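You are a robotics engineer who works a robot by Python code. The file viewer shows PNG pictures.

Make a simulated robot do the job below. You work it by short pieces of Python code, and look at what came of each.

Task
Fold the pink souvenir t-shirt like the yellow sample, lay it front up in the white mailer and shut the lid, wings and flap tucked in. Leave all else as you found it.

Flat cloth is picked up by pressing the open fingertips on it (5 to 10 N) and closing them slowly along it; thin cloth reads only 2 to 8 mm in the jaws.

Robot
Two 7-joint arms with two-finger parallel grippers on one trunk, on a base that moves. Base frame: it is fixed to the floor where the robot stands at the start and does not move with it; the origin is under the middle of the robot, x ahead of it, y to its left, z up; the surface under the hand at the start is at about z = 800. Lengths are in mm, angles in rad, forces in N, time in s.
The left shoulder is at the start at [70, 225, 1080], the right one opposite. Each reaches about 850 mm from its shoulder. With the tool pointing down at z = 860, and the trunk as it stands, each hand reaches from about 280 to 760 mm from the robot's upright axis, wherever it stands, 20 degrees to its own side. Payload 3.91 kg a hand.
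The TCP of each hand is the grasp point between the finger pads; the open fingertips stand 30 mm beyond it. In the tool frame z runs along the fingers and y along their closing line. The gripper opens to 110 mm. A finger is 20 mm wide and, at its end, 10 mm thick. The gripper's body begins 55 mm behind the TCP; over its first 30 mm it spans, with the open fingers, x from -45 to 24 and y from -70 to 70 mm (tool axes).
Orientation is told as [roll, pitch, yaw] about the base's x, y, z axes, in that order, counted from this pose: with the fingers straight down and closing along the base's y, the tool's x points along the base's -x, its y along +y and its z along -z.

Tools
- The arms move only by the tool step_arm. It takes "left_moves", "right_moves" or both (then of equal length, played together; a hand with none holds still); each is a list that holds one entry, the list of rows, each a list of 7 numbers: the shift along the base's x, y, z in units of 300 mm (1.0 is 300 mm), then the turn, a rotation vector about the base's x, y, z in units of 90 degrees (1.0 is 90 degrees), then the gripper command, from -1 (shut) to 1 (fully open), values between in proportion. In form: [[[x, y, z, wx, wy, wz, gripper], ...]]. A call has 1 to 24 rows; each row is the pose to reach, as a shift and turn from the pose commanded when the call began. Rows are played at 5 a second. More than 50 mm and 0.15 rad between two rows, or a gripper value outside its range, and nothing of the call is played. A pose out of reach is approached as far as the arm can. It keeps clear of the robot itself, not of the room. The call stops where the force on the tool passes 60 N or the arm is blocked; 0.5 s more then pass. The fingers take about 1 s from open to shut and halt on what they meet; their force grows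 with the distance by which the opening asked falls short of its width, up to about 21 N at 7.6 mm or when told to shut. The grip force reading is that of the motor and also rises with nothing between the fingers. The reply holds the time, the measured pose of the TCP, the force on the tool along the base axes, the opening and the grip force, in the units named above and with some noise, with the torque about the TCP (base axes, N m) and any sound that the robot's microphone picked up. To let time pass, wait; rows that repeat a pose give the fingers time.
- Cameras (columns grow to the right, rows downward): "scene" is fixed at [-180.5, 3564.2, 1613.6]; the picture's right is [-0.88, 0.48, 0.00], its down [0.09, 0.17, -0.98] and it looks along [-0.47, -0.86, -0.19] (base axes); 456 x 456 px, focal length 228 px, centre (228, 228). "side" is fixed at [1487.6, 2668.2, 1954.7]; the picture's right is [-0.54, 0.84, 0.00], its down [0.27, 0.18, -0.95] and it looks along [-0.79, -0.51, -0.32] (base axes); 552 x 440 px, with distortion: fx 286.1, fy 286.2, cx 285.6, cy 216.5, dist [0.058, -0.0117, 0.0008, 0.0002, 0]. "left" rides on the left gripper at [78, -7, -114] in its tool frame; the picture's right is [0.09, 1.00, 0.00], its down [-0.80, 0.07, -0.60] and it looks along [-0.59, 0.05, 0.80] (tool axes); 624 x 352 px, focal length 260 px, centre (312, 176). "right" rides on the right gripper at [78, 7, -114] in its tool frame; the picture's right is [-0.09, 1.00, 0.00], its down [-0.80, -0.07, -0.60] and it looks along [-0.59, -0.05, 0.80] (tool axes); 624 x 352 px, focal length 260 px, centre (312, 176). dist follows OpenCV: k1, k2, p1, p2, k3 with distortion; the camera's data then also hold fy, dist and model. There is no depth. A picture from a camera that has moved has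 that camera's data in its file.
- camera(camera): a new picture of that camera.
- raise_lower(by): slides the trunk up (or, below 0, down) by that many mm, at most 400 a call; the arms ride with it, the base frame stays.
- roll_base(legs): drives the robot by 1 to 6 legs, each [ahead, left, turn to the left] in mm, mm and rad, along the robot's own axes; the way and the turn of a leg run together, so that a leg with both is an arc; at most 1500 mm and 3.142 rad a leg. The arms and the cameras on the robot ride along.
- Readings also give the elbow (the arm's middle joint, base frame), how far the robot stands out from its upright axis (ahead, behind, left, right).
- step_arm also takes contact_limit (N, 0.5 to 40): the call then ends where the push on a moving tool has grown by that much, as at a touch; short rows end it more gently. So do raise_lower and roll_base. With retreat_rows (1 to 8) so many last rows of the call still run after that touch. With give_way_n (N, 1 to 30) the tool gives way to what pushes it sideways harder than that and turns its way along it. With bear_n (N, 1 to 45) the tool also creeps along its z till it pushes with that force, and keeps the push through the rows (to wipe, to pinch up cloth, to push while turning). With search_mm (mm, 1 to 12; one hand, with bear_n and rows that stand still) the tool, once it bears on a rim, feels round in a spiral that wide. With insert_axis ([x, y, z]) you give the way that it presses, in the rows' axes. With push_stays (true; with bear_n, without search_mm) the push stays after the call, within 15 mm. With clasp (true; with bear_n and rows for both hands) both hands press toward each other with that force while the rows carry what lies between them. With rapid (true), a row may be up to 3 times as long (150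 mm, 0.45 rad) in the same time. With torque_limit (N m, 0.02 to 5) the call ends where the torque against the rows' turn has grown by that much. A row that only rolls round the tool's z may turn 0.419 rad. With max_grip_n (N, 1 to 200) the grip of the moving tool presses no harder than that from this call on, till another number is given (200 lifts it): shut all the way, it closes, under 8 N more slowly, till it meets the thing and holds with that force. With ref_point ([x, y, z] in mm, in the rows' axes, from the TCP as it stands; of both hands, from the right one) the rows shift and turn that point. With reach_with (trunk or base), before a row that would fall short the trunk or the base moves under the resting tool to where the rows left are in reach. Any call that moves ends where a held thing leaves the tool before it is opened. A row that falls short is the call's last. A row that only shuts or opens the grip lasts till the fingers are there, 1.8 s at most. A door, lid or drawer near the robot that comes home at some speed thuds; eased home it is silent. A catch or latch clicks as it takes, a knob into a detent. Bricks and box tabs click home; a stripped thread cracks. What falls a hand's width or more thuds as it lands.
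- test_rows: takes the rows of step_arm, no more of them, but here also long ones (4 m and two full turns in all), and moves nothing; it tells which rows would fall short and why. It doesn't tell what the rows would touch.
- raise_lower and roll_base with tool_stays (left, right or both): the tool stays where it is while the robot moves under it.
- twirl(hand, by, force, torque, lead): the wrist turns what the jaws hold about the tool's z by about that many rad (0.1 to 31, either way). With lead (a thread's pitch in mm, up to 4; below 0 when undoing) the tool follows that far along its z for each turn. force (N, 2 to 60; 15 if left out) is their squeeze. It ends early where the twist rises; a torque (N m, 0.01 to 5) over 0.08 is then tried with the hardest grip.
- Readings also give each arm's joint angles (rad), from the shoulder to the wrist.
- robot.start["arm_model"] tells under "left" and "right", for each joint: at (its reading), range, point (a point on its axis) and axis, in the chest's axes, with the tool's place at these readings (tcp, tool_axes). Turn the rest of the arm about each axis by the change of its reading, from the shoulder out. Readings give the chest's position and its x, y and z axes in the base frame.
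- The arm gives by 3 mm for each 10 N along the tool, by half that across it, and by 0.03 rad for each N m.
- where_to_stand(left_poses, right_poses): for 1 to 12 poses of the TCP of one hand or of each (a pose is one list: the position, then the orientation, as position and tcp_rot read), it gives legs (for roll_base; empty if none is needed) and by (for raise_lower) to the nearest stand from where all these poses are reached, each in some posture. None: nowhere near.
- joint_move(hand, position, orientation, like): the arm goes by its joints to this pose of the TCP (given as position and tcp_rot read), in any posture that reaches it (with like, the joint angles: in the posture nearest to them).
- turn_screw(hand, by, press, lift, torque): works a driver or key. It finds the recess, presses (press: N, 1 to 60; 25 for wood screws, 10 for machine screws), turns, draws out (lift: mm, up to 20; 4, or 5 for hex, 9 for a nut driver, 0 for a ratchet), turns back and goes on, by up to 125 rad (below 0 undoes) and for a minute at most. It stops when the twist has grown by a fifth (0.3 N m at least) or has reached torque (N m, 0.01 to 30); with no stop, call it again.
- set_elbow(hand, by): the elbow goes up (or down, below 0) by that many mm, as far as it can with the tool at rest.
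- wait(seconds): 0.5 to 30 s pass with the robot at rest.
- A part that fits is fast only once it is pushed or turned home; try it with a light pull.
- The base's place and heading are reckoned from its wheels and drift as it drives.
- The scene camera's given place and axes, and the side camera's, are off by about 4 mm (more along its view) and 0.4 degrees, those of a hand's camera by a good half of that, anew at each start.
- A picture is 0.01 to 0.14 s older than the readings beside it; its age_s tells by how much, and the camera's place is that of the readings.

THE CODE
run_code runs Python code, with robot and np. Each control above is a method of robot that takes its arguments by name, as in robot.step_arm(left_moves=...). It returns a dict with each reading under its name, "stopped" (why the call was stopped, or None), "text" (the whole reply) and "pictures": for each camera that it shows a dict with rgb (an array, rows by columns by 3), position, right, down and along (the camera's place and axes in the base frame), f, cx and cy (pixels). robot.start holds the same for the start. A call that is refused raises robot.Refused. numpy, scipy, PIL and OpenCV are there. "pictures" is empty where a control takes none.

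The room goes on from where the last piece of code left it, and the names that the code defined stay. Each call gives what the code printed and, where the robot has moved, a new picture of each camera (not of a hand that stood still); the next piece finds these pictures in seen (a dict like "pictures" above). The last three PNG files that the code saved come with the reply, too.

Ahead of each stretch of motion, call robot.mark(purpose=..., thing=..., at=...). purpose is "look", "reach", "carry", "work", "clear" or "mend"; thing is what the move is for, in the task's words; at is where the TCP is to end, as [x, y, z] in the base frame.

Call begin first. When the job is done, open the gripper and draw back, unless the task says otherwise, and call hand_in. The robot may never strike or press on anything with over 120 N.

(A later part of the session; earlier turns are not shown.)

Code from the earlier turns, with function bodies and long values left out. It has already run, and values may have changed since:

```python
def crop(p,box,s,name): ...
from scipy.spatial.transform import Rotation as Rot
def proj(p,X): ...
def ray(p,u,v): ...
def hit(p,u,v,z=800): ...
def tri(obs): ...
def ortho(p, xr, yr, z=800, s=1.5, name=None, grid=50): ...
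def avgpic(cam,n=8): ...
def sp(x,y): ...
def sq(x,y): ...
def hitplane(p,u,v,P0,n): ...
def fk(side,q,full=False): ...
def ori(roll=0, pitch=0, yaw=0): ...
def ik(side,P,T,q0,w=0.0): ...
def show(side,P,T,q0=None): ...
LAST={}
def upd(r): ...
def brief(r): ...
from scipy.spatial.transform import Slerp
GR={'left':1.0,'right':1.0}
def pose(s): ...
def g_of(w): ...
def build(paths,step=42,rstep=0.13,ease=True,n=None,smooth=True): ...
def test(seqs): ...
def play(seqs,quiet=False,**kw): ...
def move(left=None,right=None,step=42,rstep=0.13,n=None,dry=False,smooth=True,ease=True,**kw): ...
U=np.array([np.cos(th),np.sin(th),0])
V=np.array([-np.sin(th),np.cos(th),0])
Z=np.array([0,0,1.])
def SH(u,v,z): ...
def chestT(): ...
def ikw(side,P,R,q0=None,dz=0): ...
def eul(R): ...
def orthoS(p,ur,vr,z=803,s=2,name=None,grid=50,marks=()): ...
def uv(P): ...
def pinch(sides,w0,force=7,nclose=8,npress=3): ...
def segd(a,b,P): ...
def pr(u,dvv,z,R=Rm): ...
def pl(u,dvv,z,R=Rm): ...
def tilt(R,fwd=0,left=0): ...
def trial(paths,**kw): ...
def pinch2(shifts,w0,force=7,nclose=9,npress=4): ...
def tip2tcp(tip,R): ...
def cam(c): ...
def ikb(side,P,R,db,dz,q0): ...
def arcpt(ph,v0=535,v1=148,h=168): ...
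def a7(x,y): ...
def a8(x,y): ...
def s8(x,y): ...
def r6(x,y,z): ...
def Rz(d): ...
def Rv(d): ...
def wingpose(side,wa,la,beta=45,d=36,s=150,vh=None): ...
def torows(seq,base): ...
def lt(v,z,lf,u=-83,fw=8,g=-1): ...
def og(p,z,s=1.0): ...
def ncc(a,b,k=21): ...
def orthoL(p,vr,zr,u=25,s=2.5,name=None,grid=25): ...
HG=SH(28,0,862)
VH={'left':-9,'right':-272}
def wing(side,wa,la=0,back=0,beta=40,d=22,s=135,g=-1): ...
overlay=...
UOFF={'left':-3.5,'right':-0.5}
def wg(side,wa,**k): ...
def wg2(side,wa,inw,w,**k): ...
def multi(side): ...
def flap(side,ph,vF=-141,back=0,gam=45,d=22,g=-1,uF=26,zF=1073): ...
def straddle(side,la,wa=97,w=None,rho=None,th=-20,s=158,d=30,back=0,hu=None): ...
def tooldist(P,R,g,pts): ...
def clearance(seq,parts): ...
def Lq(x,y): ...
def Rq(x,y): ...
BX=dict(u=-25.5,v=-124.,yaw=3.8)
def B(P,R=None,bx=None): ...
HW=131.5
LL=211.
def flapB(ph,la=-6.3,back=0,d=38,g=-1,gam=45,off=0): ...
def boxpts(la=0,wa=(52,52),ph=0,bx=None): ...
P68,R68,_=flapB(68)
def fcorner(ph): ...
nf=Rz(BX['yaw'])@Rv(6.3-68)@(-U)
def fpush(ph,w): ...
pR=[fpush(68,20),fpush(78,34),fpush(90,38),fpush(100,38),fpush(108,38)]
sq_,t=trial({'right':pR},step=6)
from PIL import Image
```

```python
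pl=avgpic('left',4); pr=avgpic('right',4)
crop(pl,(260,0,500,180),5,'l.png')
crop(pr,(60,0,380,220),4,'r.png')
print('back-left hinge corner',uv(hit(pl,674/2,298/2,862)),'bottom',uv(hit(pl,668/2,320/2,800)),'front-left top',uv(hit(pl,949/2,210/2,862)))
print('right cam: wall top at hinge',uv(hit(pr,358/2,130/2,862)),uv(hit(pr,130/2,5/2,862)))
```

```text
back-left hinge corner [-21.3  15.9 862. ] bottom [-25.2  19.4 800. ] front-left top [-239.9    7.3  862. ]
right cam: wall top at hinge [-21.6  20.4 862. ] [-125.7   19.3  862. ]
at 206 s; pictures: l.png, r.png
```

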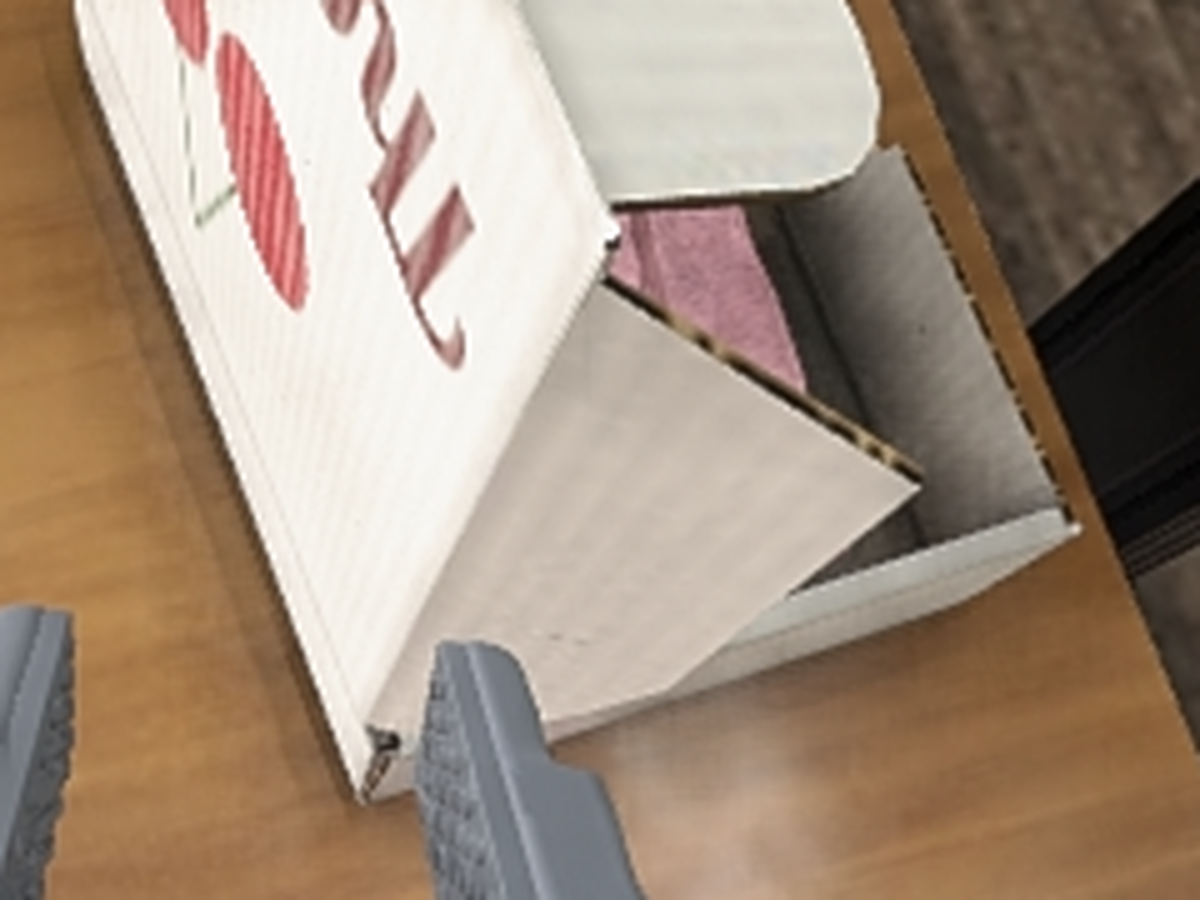

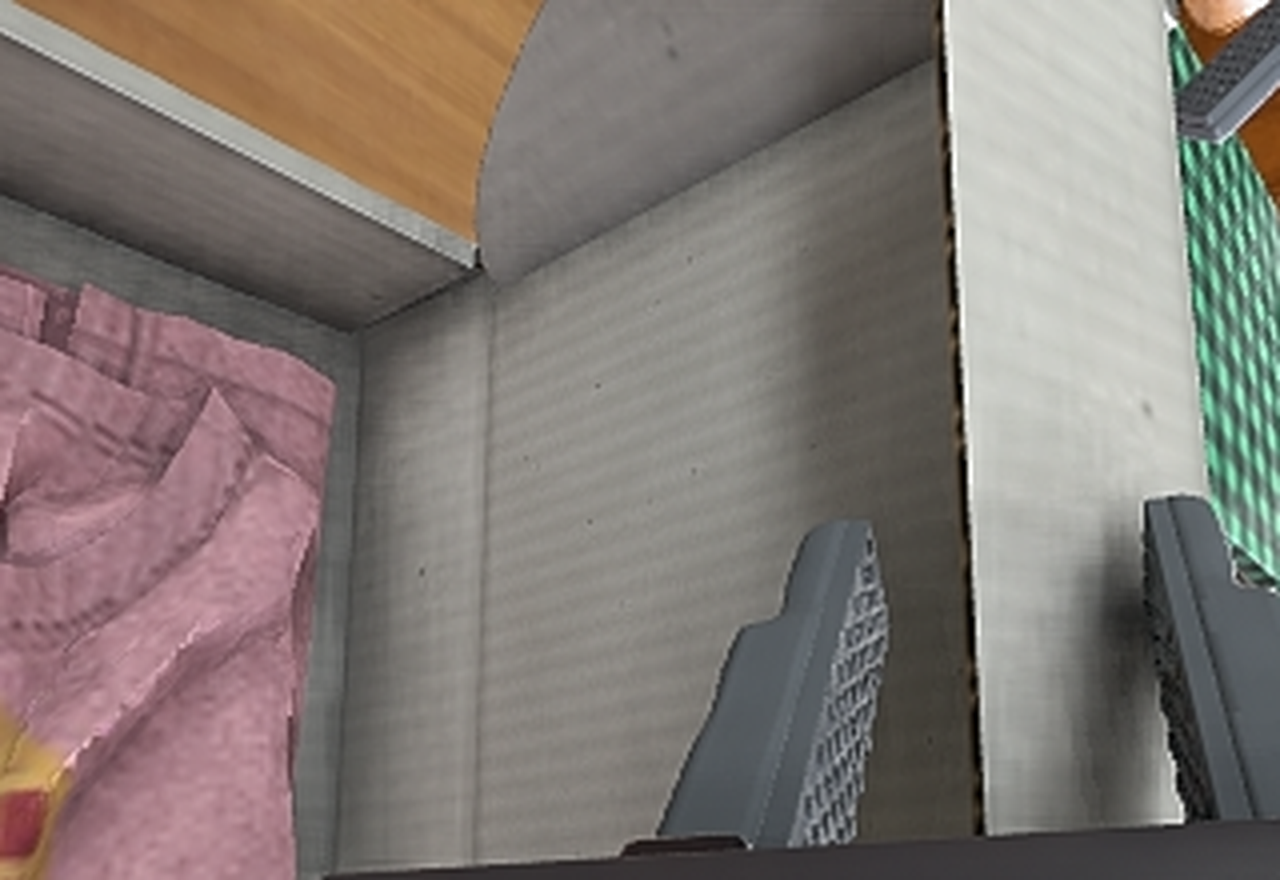

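```python
BXold=dict(BX)
rel=[fpush(ph,38) for ph in (100,90,80,68,55,45)]+[flapB(45,g=g_of(44)),flapB(45,back=45,g=g_of(50))]
BXn=dict(u=-15.5,v=-126,yaw=2.0)
def strad(side,la,wa=97,w=None,rho=None,th=-20,s=158,d=30,back=0,bx=None,rmax=18,hov=6):
    sg=1 if side=='left' else -1
    rho=rmax*max(la,0)/68 if rho is None else rho
    R=Rz(sg*th)@tilt(ori(0,0,6.8+90*sg),0,-45*sg); x,y,z=R.T
    c=y*np.sign(y@U)
    c2=c*np.cos(np.radians(rho))+x*np.sin(np.radians(rho)); x2=x*np.cos(np.radians(rho))-c*np.sin(np.radians(rho))
    y2=np.cross(z,x2); R2=np.stack([x2,y2,z],1)
    H=sg*HW*V
    C=H+Rv(-la)@(Rz(sg*wa)@(sg*V*d+2*U)+Z*s)
    en=Rv(-la)@U
    if w is None: w=(hov-(C-H)@en+max(0,20*(x2@en)))/(c2@en); w=max(w,44)
    P=C+c2*w/2-9*x2-(30+back)*z
    return (*B(P,R2,bx),g_of(w))
pre=strad('right',-3,55,back=45,bx=BXn)
print(uv(pre[0]),pre[1].round(2),[uv(e[0]) for e in rel[-2:]])
path=rel+[pre]
sq,t=trial({'right':path},step=25,rstep=0.12); print(len(sq['right']),t)
for ph in (35,48,60):
    print(ph,clearance(sq['right'][3:],boxpts(-4,(52,52),ph,BXn)))
for i,e in enumerate(sq['right']): print(i,uv(e[0]),round((e[2]+1)*55))
```

```text
[  17.3 -323.6 1067.7] [[-0.34  0.88 -0.34]
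 [ 0.62  0.48  0.62]
 [ 0.71 -0.   -0.71]] [array([ -37.9, -146.1, 1117.9]), array([ -55.7, -179.2, 1142.8])]
16 every row is in reach
35 {'lid': 'f15@9 b60@0', 'flap': 'f4@8 b6@0', 'wingL': 'f130@0 b206@0', 'wingR': 'f11@10 b73@0', 'walls': 'f184@12 b202@0'}
48 {'lid': 'f15@9 b60@0', 'flap': 'f9@8 b4@0', 'wingL': 'f130@0 b206@0', 'wingR': 'f11@10 b73@0', 'walls': 'f184@12 b202@0'}
60 {'lid': 'f15@9 b60@0', 'flap': 'f5@2 b4@0', 'wingL': 'f130@0 b206@0', 'wingR': 'f11@10 b73@0', 'walls': 'f184@12 b202@0'}
0 [ -65.1 -147.9 1075.7] 38
1 [ -52.5 -147.1 1095. ] 38
2 [ -45.3 -146.6 1103. ] 40
3 [ -40.5 -146.3 1108.4] 42
4 [ -38.2 -146.1 1114.4] 43
5 [ -43.1 -153.4 1128.2] 46
6 [ -53.2 -171.2 1140.7] 49
7 [ -56.6 -192.7 1142.6] 49
8 [ -55.2 -214.2 1141. ] 48
9 [ -49.9 -236.1 1136.5] 48
10 [ -40.8 -256.8 1128.4] 47
11 [ -29.4 -275.  1117.6] 46
12 [ -16.7 -290.9 1104.8] 45
13 [  -3.4 -305.  1090.7] 45
14 [  10.3 -317.7 1075.5] 44
15 [  17.3 -323.6 1067.7] 44
at 206 s; pictures: scene, side
```

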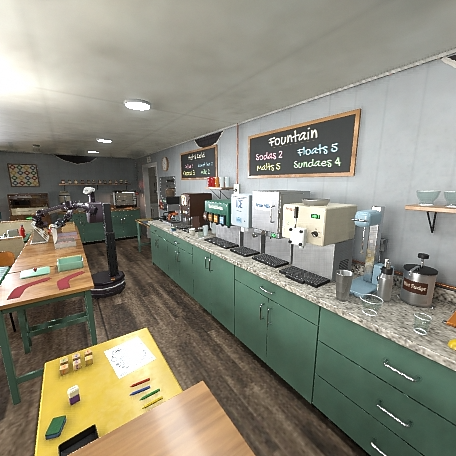

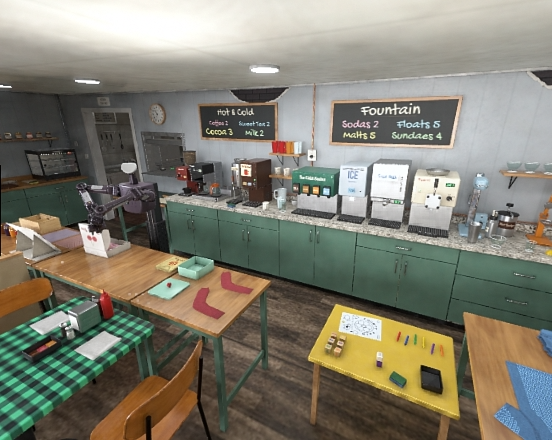

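```python
robot.mark(purpose='clear',thing='front flap of the white mailer',at=[float(x) for x in flapB(45)[0]])
r=move(right=[fpush(ph,38) for ph in (100,90,80,68,55,45)]+[flapB(45,g=g_of(44))],step=11,rstep=0.10)
print(r['right_contact_force'])
crop(r['pictures']['right'],(0,0,624,352),2,'r.png')
crop(avgpic('side',8),(40,180,180,280),9,'c.png')
crop(avgpic('left',3),(260,0,500,180),5,'l.png')
```

```text
t 207.9 stopped None
left [ 475.8  199.4 1079.3] [-0.3 45.3 76.6] F [0.1, -0.1, 0.1] w 43.6 g 0.2 q [ 1.99  0.57 -2.4   1.1  -0.74  1.33 -2.6 ] el [ 184.  337. 1349.]
right [ 420.1  -20.6 1109.8] [ 46.4  34.  -48.2] F [-0.1, 0.9, 0.3] w 44.0 g 0.2 q [ 2.05  0.83 -2.12  2.08 -0.3   0.04 -2.2 ] el [ 229. -473. 1348.]
base [-84.9, -72.8, 0.112] chest [-79.1, -70.8, 1258.2]
[-0.1, 0.9, 0.3]
Traceback (most recent call last):
  File "code80", line 4, in <module>
    crop(r['pictures']['right'],(0,0,624,352),2,'r.png')
         ~~~~~~~~~~~~~^^^^^^^^^
KeyError: 'right'
at 208 s; pictures: scene, right, side
```

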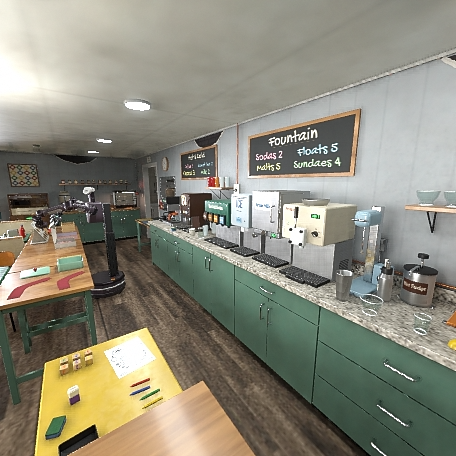

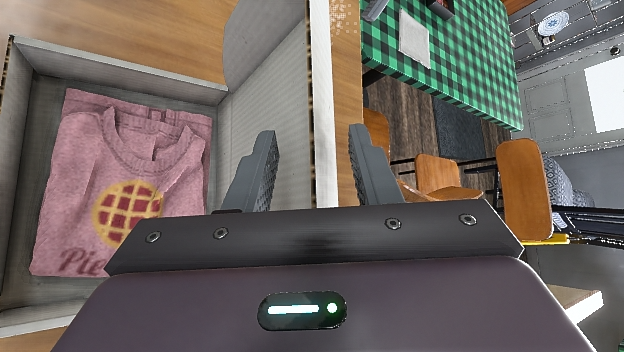

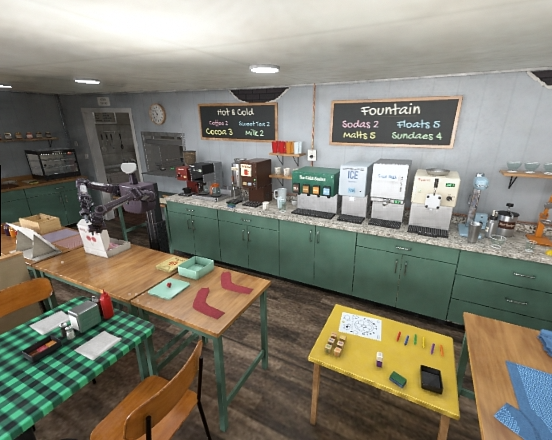

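```python
pl=avgpic('left',4); pr=avgpic('right',4)
crop(pl,(260,0,500,180),5,'l.png')
crop(pr,(0,0,400,352),3,'r.png')
crop(avgpic('side',8),(40,180,180,280),9,'c.png')
```

```text
at 208 s; pictures: l.png, r.png, c.png
```

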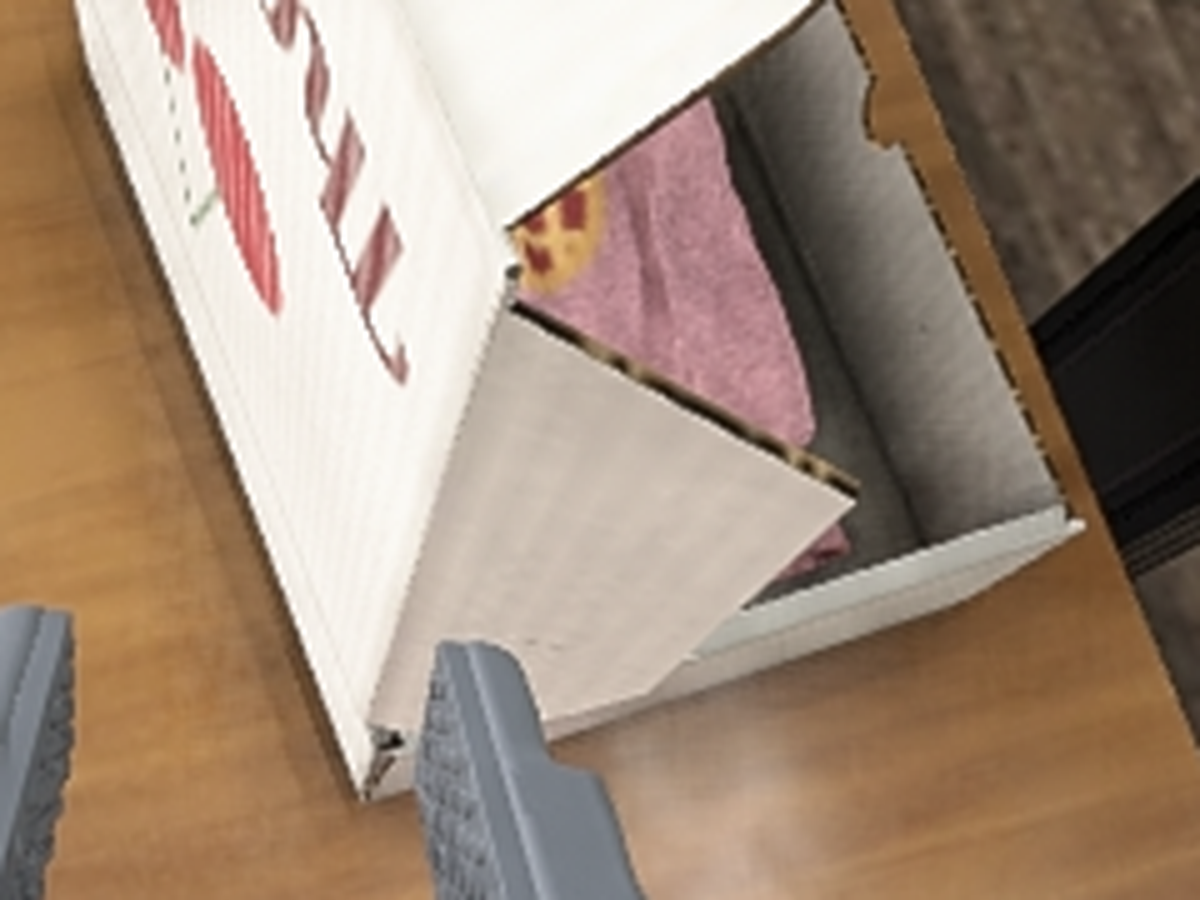

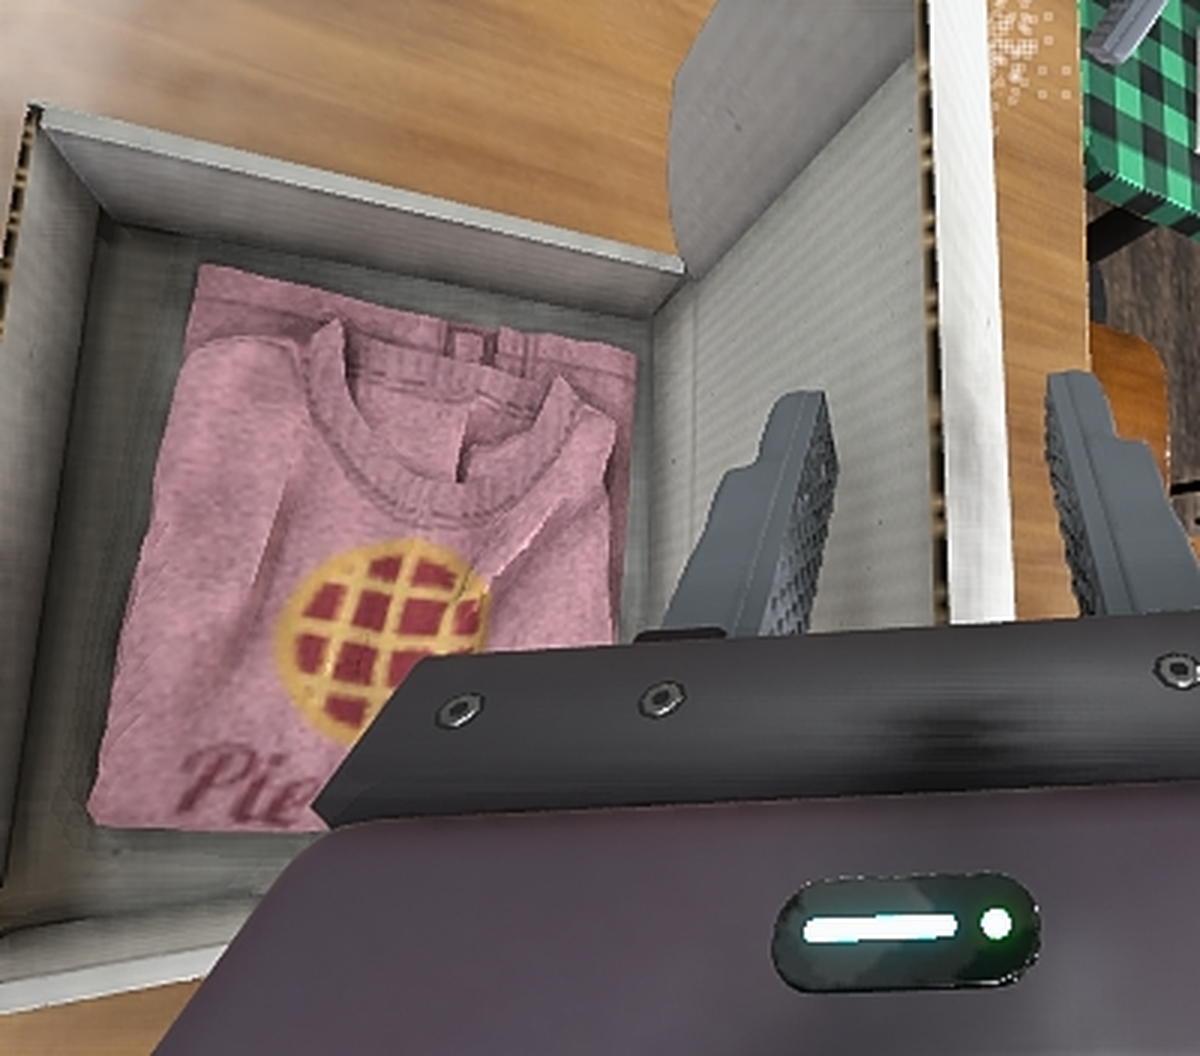

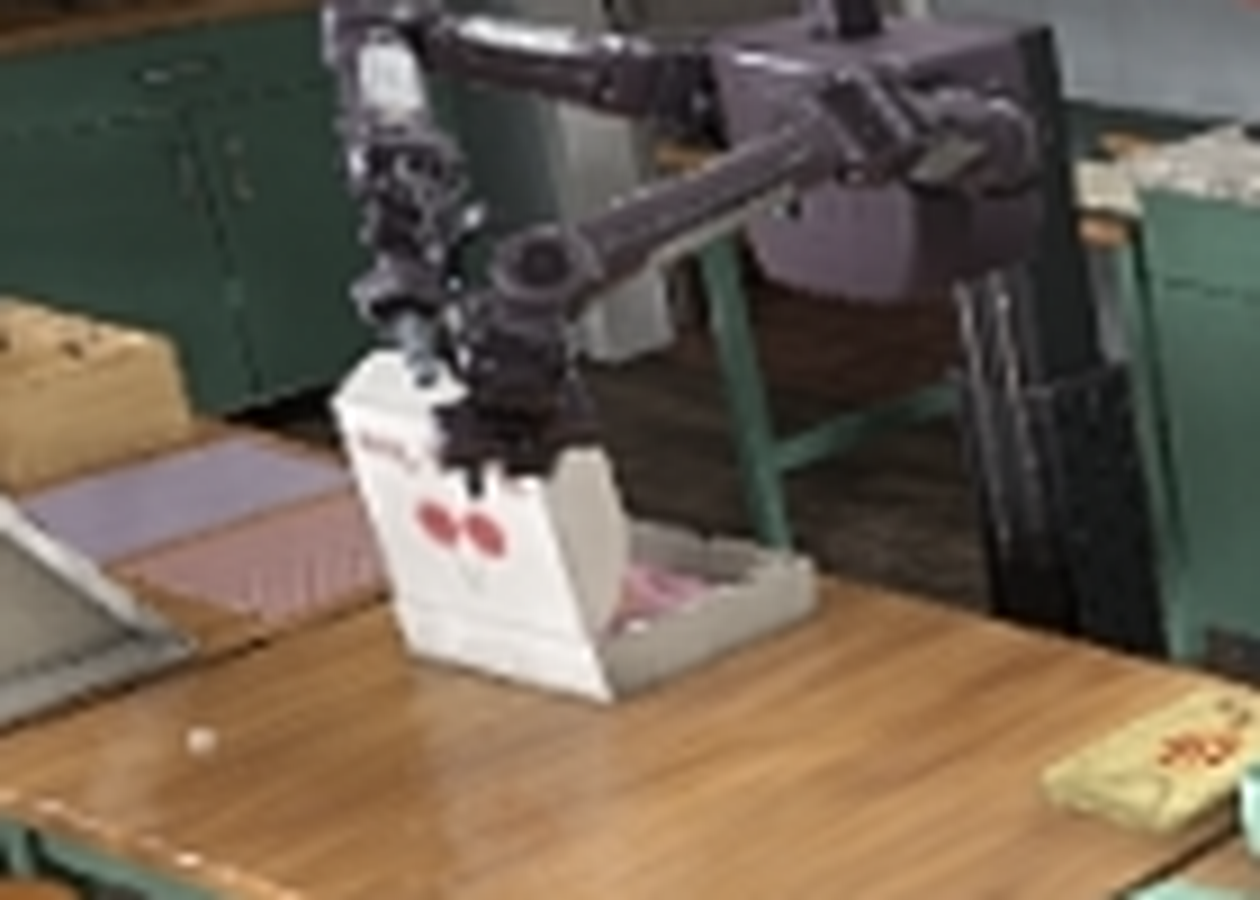

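```python
X,e=tri([(pl,260+1081/5,527/5),(pr,33/3,102/3)]); print('front-left outer corner',uv(X),e)
for n,(a,b) in dict(fl=(33,102),fl_in=(42,130),bl_out=(683,260),bl_in=(685,275),r_in1=(0,985),r_in2=(220,945),r_out1=(0,1013),r_out2=(205,977),f1=(3,330)).items():
    print(n,uv(hit(pr,a/3,b/3,862)))
for n,(a,b) in dict(fl=(1081,527),f2=(900,148),f3=(838,0),lw_out=(690,660),lw_in=(750,605),lw_in2=(1063,505),bl=(372,728)).items():
    print('L',n,uv(hit(pl,260+a/5,b/5,862)))
print('L lid corner',uv(hit(pl,260+513/5,275/5,862+209)),'wing top hinge',uv(hit(pl,260+512/5,303/5,862+205)),'wing top outer',uv(hit(pl,260+857/5,490/5,862+208)))
print('R flap edge',[uv(hitplane(pr,a/3,b/3,SH(0,v,0),V)) for (a,b,v) in ((925,0,-60),(942,620,-160))])
def model_pts(la,wa,ph,bx):
    pts=[]
    for sg in (1,-1):
        pts+=[B(np.array(p),bx=bx) for p in (sg*145*V,sg*145*V-220*U,sg*145*V-62*Z,sg*145*V-220*U-62*Z,Rv(-la)@(sg*HW*V+LL*Z))]
        for s,d in ((207,0),(207,55),(95,55),(43,35),(23,24)):
            pts.append(B(Rv(-la)@(sg*HW*V+Rz(sg*wa)@(sg*V*d)+s*Z),bx=bx))
        for d,hw in ((0,128),(40,124),(57,110)):
            pts.append(B(Rv(-la)@(sg*hw*V+LL*Z+Rv(-ph)@(d*Z)),bx=bx))
    return pts
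M=model_pts(-5,52,46,BXn)
overlay(pl,M,(260,0,500,180),5,'l.png'); overlay(pr,M,(0,0,400,352),3,'r.png')
```

```text
front-left outer corner [-236.9   10.3  867.3] [array([0.1, 0. ]), array([0.2, 0.1])]
fl [-238.9   13.1  862. ]
fl_in [-235.5    4.   862. ]
bl_out [-23.4  22.4 862. ]
bl_in [-22.  15. 862.]
r_in1 [-205.  -265.9  862. ]
r_in2 [-156.6 -263.3  862. ]
r_out1 [-203.9 -273.7  862. ]
r_out2 [-159.1 -272.5  862. ]
f1 [-233.8  -67.3  862. ]
L fl [-241.3    9.   862. ]
L f2 [-232. -122.  862.]
L f3 [-230.9 -175.4  862. ]
L lw_out [-112.5   16.2  862. ]
L lw_in [-135.3    5.3  862. ]
L lw_in2 [-238.5    1.1  862. ]
L bl [-17.8  10.7 862. ]
L lid corner [  -4.8    7.6 1071. ] wing top hinge [  -5.3    8.9 1067. ] wing top outer [ -37.4   44.5 1070. ]
R flap edge [array([ -49.9,  -60. , 1124.3]), array([  10.3, -160. , 1039.4])]
at 208 s; pictures: l.png, r.png
```

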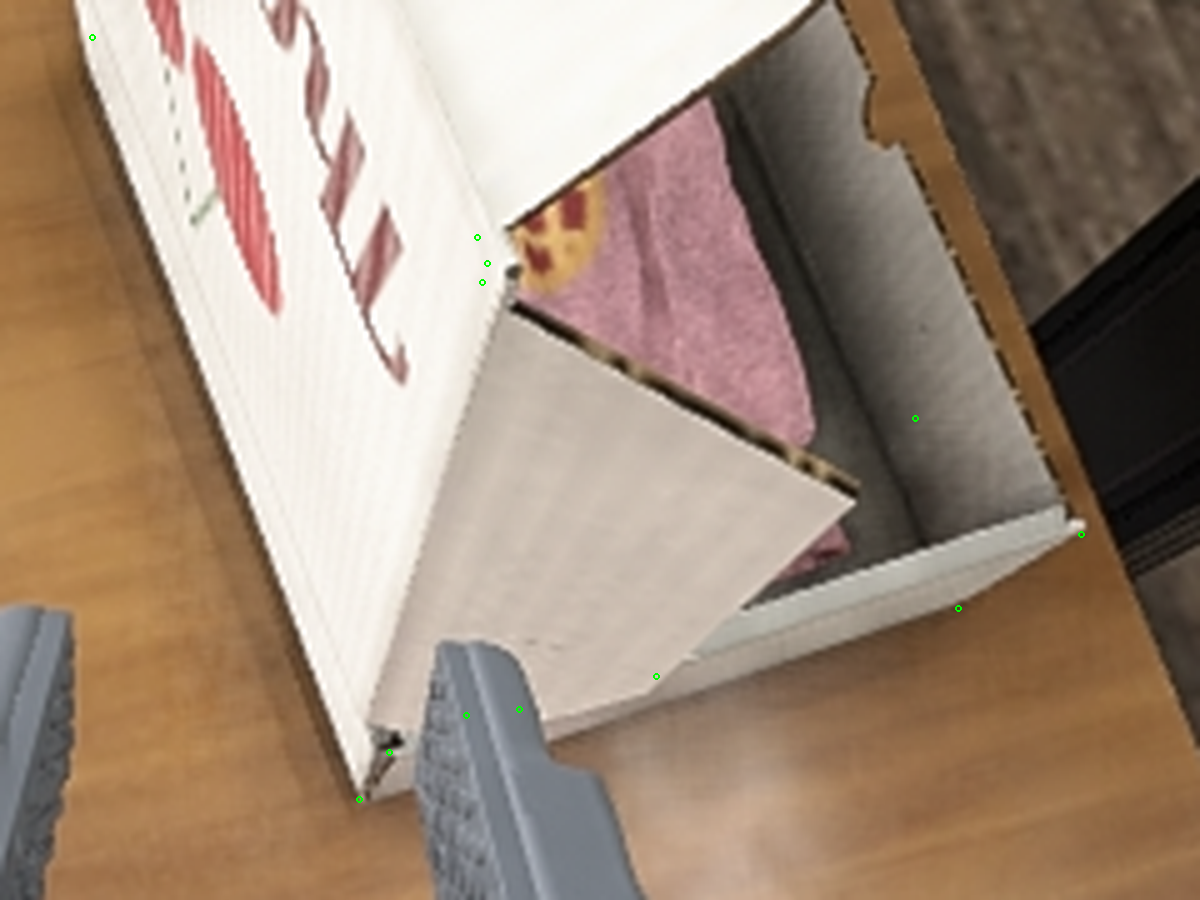

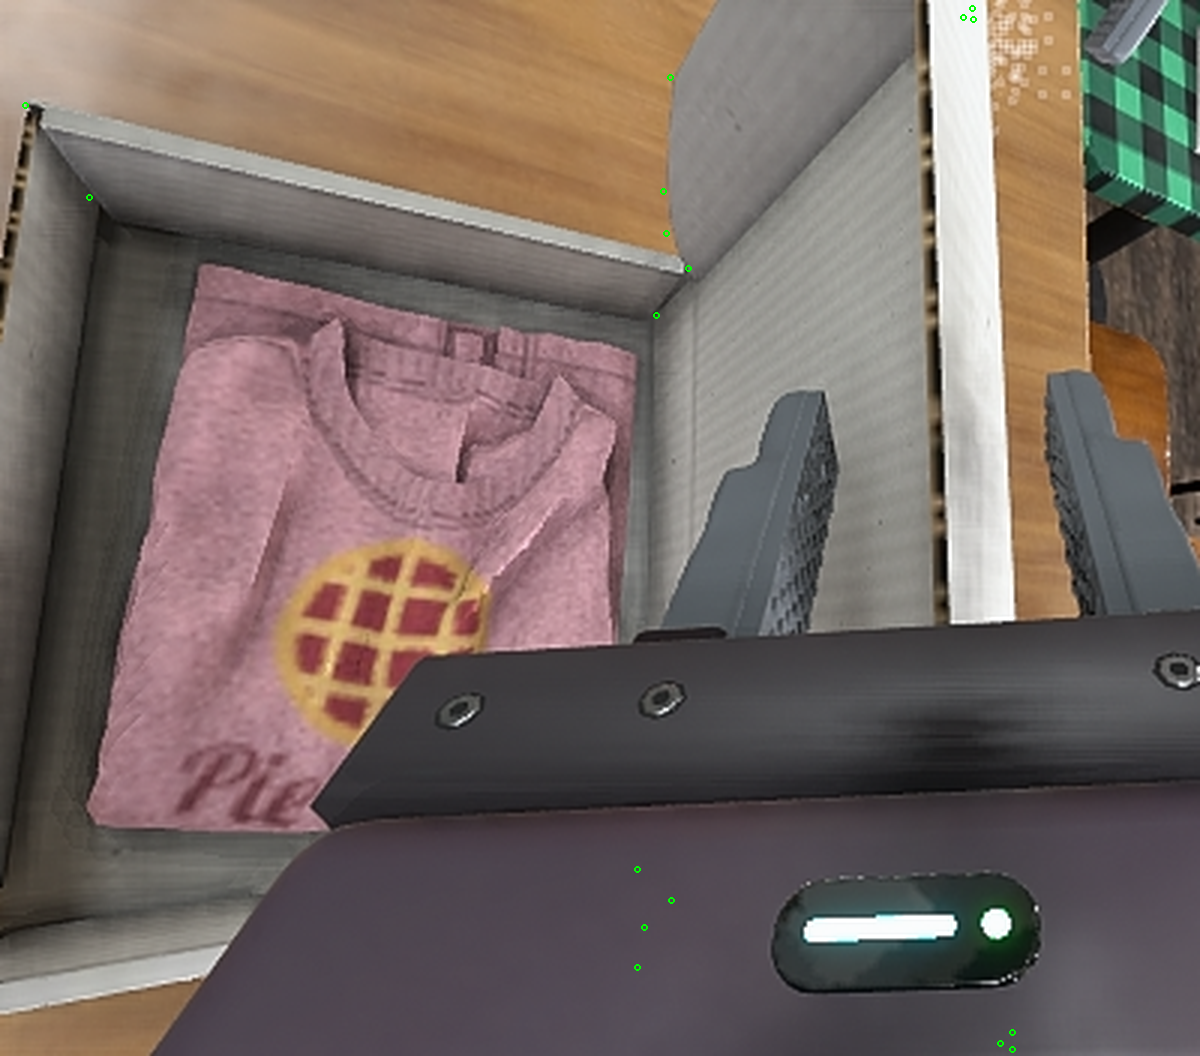

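```python
off=flapB(45,back=58,g=g_of(50))
BX=dict(u=-15.0,v=-126.5,yaw=2.2)
pre=strad('right',-4,52,back=50)
via=(SH(-35,-285,1135),Slerp([0,1],Rot.from_matrix([off[1],pre[1]]))(0.55).as_matrix(),g_of(46))
sq,t=trial({'right':[off,via,pre]},step=32,rstep=0.13); print(len(sq['right']),t)
for ph in (40,46,52): print(ph,clearance(sq['right'],boxpts(-4,(52,52),ph)))
if 'short' not in t:
    robot.mark(purpose='reach',thing='right wing of the white mailer',at=[float(x) for x in pre[0]])
    r=play(sq)
    pr=avgpic('right',4); pl=avgpic('left',4)
    M=model_pts(-4,52,46,BX)
    overlay(pr,M,(100,0,500,260),3,'r.png'); overlay(pl,M,(260,0,500,180),5,'l.png')
```

```text
10 every row is in reach
40 {'lid': 'f32@7 b73@0', 'flap': 'f14@0 b16@0', 'wingL': 'f139@0 b217@0', 'wingR': 'f25@8 b82@0', 'walls': 'f189@9 b225@0'}
46 {'lid': 'f32@7 b73@0', 'flap': 'f18@0 b17@0', 'wingL': 'f139@0 b217@0', 'wingR': 'f25@8 b82@0', 'walls': 'f189@9 b225@0'}
52 {'lid': 'f32@7 b73@0', 'flap': 'f18@1 b17@0', 'wingL': 'f139@0 b217@0', 'wingR': 'f25@8 b82@0', 'walls': 'f189@9 b225@0'}
t 210.7 stopped None
left [ 476.2  199.2 1079.1] [-0.3 45.3 76.6] F [0.3, -0.2, -0.2] w 43.6 g 0.1 q [ 1.99  0.57 -2.39  1.1  -0.74  1.33 -2.6 ] el [ 184.  337. 1349.]
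right [ 502.5 -196.1 1070.7] [  0.3  45.  -60.6] F [-0.3, 0.1, -0.2] w 44.1 g 0.1 q [ 2.01  0.6  -2.39  1.21 -0.71  1.27 -2.58] el [ 265. -421. 1355.]
base [-84.9, -72.8, 0.112] chest [-77.6, -71.9, 1258.0]
at 211 s; pictures: scene, right, side, r.png, l.png
```

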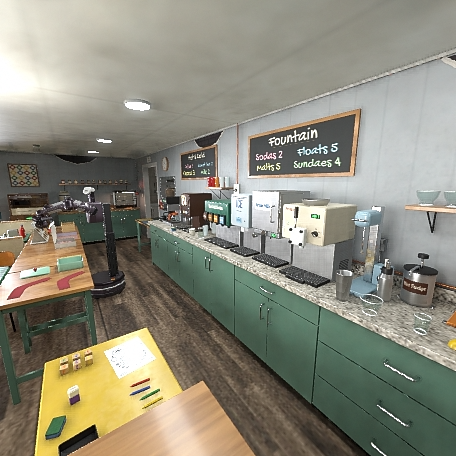

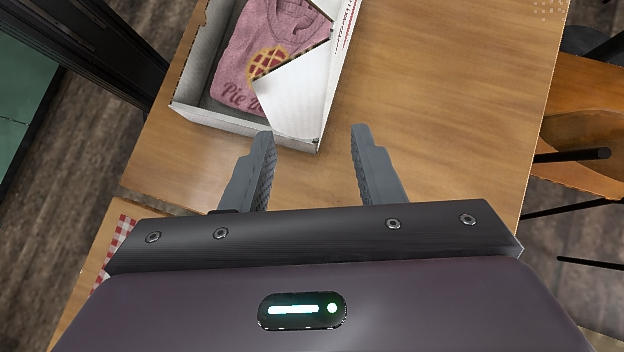

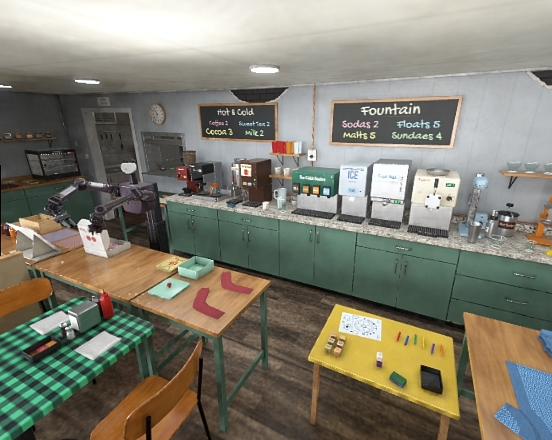

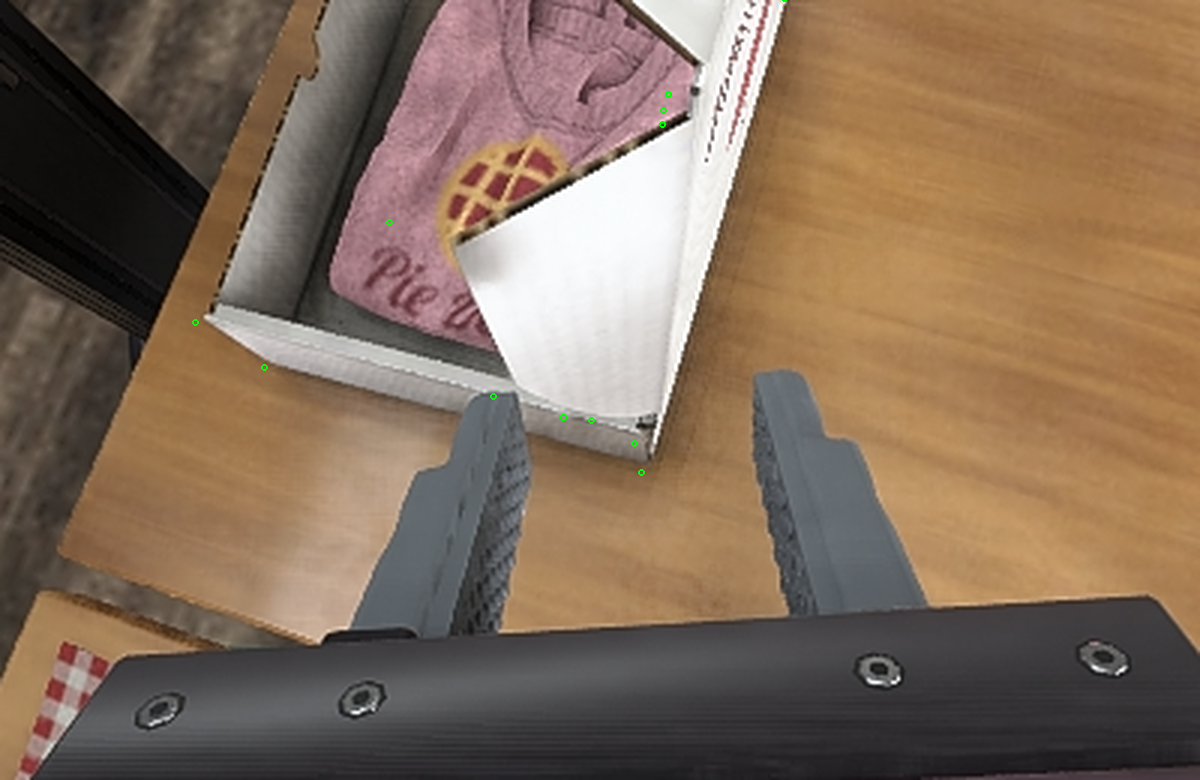

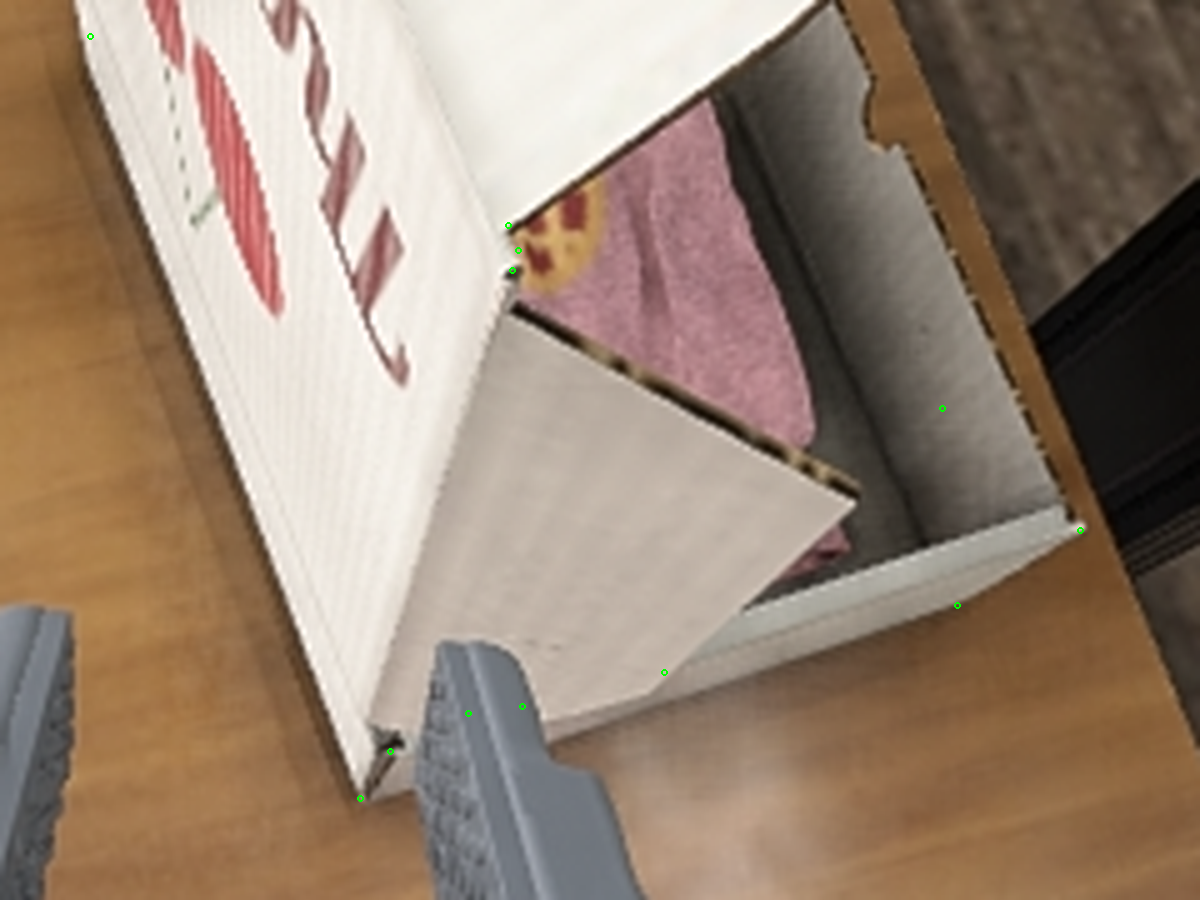

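```python
def inbox(P,bx=None):
    bx=bx or BX; d=Rz(-bx['yaw'])@(P-SH(bx['u'],bx['v'],862)); return np.array([d@U,d@V,d[2]]).round(1)
for n,(a,b,z) in dict(lidc=(695,92,1072),wtop=(688,118,1064),wout=(457,240,1057),wmain=(517,388,957),hinge=(645,420,863),fr=(205,317,863),frin=(218,305,863),bot=(650,460,800)).items():
    print('R',n,inbox(hit(pr,100+a/3,b/3,z)))
for n,(a,b,z) in dict(lidc=(513,272,1072),wtop=(513,305,1064),wout=(858,492,1057),wmain=(650,692,957),hinge=(385,738,863),fr=(1081,526,863),frin=(1063,505,863),bot=(362,800,800)).items():
    print('L',n,inbox(hit(pl,260+a/5,b/5,z)))
print('model lid corner u',211*np.sin(np.radians(4)))
```

```text
R lidc [  19.3 -126.   210. ]
R wtop [  17.9 -125.8  202. ]
R wout [ -21.9 -159.   195. ]
R wmain [ -30.7 -159.6   95. ]
R hinge [   1.5 -133.6    1. ]
R fr [-215.8 -141.6    1. ]
R frin [-211.7 -134.2    1. ]
R bot [   2.2 -137.1  -62. ]
L lidc [ 16.1 133.7 210. ]
L wtop [ 13.9 133.5 202. ]
L wout [-24.4 168.2 195. ]
L wmain [-33.5 167.9  95. ]
L hinge [  0.4 141.1   1. ]
L fr [-219.9  143.8    1. ]
L frin [-217.3  136.1    1. ]
L bot [ -0.4 145.7 -62. ]
model lid corner u 14.718615960010439
at 211 s; pictures: none, as the robot has not moved
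```

```python
BX0=dict(u=-13.3,v=-123.5,yaw=2.7); BX1=dict(u=25.,v=-139.,yaw=0.4); BX=dict(BX0)
def bxat(la):
    f=np.clip((la-18)/(58-18),0,1); f=f*f*(3-2*f)
    return {k:BX0[k]*(1-f)+BX1[k]*f for k in BX0}
WS=87
def S(side,la,wa=98,back=0,**k): return strad(side,la,wa,w=WS,back=back,bx=bxat(la),**k)
A={s:[S(s,-4,48,22),S(s,-4,48,0),S(s,-4,60),S(s,-4,73),S(s,-4,86),S(s,-4,98)] for s in ('left','right')}
Bp={s:[S(s,la) for la in (4,12,20,28,36,44,52,60,68)] for s in ('left','right')}
sq,t=trial({s:A[s]+Bp[s] for s in A},step=20); print(len(sq['left']),t)
for s in A:
    q=np.array(LAST[s+'_joint angles'])
    for e in A[s][::2]+Bp[s][::2]:
        q,er,m,pts=ikw(s,e[0],e[1],q); print(s,uv(e[0]),np.round(q,2),np.round(er,1),np.round(m,2))
    sqa=build({s:A[s][:2]},step=12)[s]
    print(clearance(sqa,boxpts(-4,(49,49),46,BX0)))
    for la in (-4,20,44,60,68):
        print(la,clearance([S(s,la)],boxpts(la,(98,98),46,bxat(la))))
```

```text
15 every row is in reach
left [  24.    57.2 1051.5] [ 1.94  0.67 -2.3   1.23 -0.76  1.17 -2.57] 0.0 0.27
left [  15.6   37.3 1036.2] [ 1.89  0.69 -2.22  1.28 -0.79  1.09 -2.56] 0.0 0.35
left [  11.4   24.5 1036.5] [ 1.87  0.7  -2.17  1.31 -0.8   1.05 -2.55] 0.0 0.39
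left [ -10.6   16.5 1032.9] [ 1.85  0.77 -2.11  1.42 -0.84  0.96 -2.56] 0.0 0.44
left [ -51.7   12.2 1017.9] [ 1.8   0.89 -2.02  1.6  -0.87  0.83 -2.63] 0.0 0.38
left [-68.8   3.  992.2] [ 1.74  0.9  -2.01  1.65 -0.84  0.77 -2.7 ] 0.0 0.3
left [-73.  -6. 958.] [ 1.68  0.86 -2.06  1.62 -0.76  0.75 -2.79] 0.0 0.21
left [-86.1  -8.9 918.1] [ 1.62  0.84 -2.1   1.61 -0.67  0.71 -2.88] 0.0 0.13
{'lid': 'f34@5 b69@5', 'flap': 'f53@0 b74@5', 'wingL': 'f0@5 b57@5', 'wingR': 'f260@5 b308@5', 'walls': 'f147@5 b209@5'}
-4 {'lid': 'f29@0 b46@0', 'flap': 'f48@0 b50@0', 'wingL': 'f3@0 b42@0', 'wingR': 'f235@0 b284@0', 'walls': 'f146@0 b198@0'}
20 {'lid': 'f26@0 b49@0', 'flap': 'f47@0 b55@0', 'wingL': 'f3@0 b45@0', 'wingR': 'f228@0 b284@0', 'walls': 'f124@0 b172@0'}
44 {'lid': 'f23@0 b58@0', 'flap': 'f51@0 b65@0', 'wingL': 'f3@0 b54@0', 'wingR': 'f219@0 b278@0', 'walls': 'f78@0 b132@0'}
60 {'lid': 'f15@0 b63@0', 'flap': 'f55@0 b73@0', 'wingL': 'f3@0 b59@0', 'wingR': 'f212@0 b271@0', 'walls': 'f38@0 b96@0'}
68 {'lid': 'f7@0 b64@0', 'flap': 'f55@0 b78@0', 'wingL': 'f3@0 b61@0', 'wingR': 'f210@0 b267@0', 'walls': 'f17@0 b77@0'}
right [  40.8 -299.9 1051.5] [ 1.92  0.5  -2.37  1.11 -0.6   1.28 -2.49] 0.0 0.2
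right [  30.6 -280.9 1036.2] [ 1.88  0.51 -2.3   1.16 -0.66  1.2  -2.51] 0.0 0.27
right [  25.2 -268.5 1036.5] [ 1.87  0.52 -2.25  1.19 -0.68  1.16 -2.5 ] 0.0 0.31
right [   2.6 -262.7 1032.9] [ 1.87  0.59 -2.19  1.31 -0.74  1.07 -2.54] 0.0 0.38
right [ -38.8 -262.4 1017.9] [ 1.84  0.72 -2.11  1.5  -0.8   0.93 -2.62] 0.0 0.38
right [ -60.7 -267.2  992.2] [ 1.78  0.79 -2.08  1.58 -0.79  0.84 -2.71] 0.0 0.29
right [ -70.5 -271.9  958. ] [ 1.71  0.82 -2.09  1.59 -0.74  0.78 -2.79] 0.0 0.21
right [ -84.2 -270.7  918.1] [ 1.64  0.81 -2.13  1.59 -0.66  0.73 -2.88] 0.0 0.12
{'lid': 'f30@6 b65@6', 'flap': 'f55@0 b70@6', 'wingL': 'f260@6 b308@6', 'wingR': 'f0@6 b57@6', 'walls': 'f147@6 b209@6'}
-4 {'lid': 'f27@0 b42@0', 'flap': 'f44@0 b46@0', 'wingL': 'f235@0 b284@0', 'wingR': 'f3@0 b42@0', 'walls': 'f146@0 b198@0'}
20 {'lid': 'f23@0 b45@0', 'flap': 'f43@0 b50@0', 'wingL': 'f228@0 b284@0', 'wingR': 'f3@0 b45@0', 'walls': 'f124@0 b172@0'}
44 {'lid': 'f19@0 b54@0', 'flap': 'f49@0 b60@0', 'wingL': 'f219@0 b278@0', 'wingR': 'f3@0 b54@0', 'walls': 'f78@0 b132@0'}
60 {'lid': 'f15@0 b59@0', 'flap': 'f52@0 b69@0', 'wingL': 'f212@0 b271@0', 'wingR': 'f3@0 b59@0', 'walls': 'f38@0 b96@0'}
68 {'lid': 'f7@0 b61@0', 'flap': 'f53@0 b74@0', 'wingL': 'f210@0 b267@0', 'wingR': 'f3@0 b61@0', 'walls': 'f17@0 b77@0'}
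at 211 s; pictures: scene, side
```

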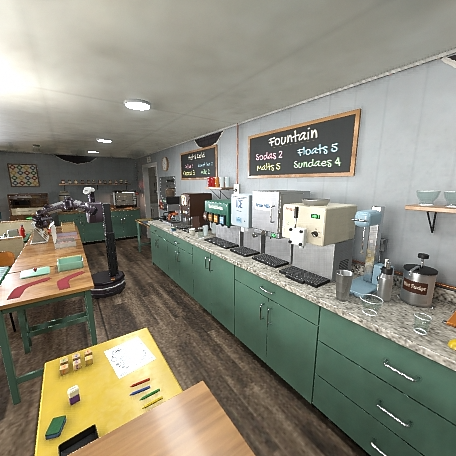

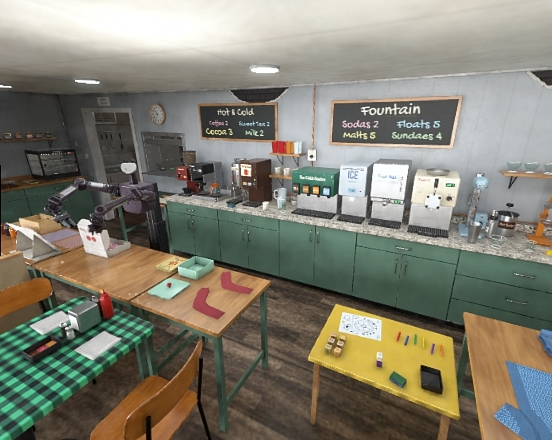

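```python
robot.mark(purpose='work',thing='wings of the white mailer',at=[float(x) for x in A['right'][-1][0]])
sq=build(A,step=8,rstep=0.1); print(len(sq['left']))
r=play(sq)
pr=avgpic('right',3); pl=avgpic('left',3)
def model_pts(la,wa,ph,bx):
    pts=[]
    for sg in (1,-1):
        pts+=[B(np.array(p),bx=bx) for p in (sg*145*V,sg*145*V-220*U,sg*145*V-62*Z,sg*145*V-220*U-62*Z,Rv(-la)@(sg*HW*V+LL*Z))]
        for s,d in ((196,55),(95,55),(43,35)):
            pts.append(B(Rv(-la)@(sg*HW*V+Rz(sg*wa)@(sg*V*d)+s*Z),bx=bx))
        for d,hw in ((40,124),(57,110)):
            pts.append(B(Rv(-la)@(sg*hw*V+LL*Z+Rv(-ph)@(d*Z)),bx=bx))
    return pts
M=model_pts(-4,98,46,BX)
overlay(pr,M,(0,0,624,352),2,'r.png'); overlay(pl,M,(0,0,624,352),2,'l.png')
crop(avgpic('side',8),(40,180,180,280),9,'c.png')
```

```text
13
t 213.7 stopped None
left [ 448.8  149.3 1034.7] [ 0.5 45.  79.4] F [-1.8, 7.0, -0.2] w 87.0 g 0.8 q [ 1.9   0.69 -2.23  1.34 -0.72  1.05 -2.48] el [ 173.  364. 1328.]
right [ 497.4 -131.7 1037.7] [ -0.4  44.9 -60.5] F [1.0, -8.0, 0.9] w 87.1 g 0.8 q [ 1.89  0.52 -2.26  1.21 -0.66  1.16 -2.48] el [ 283. -394. 1330.]
base [-84.9, -72.8, 0.112] chest [-77.9, -71.9, 1258.0]
at 214 s; pictures: scene, right, left, side, r.png, l.png, c.png
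```

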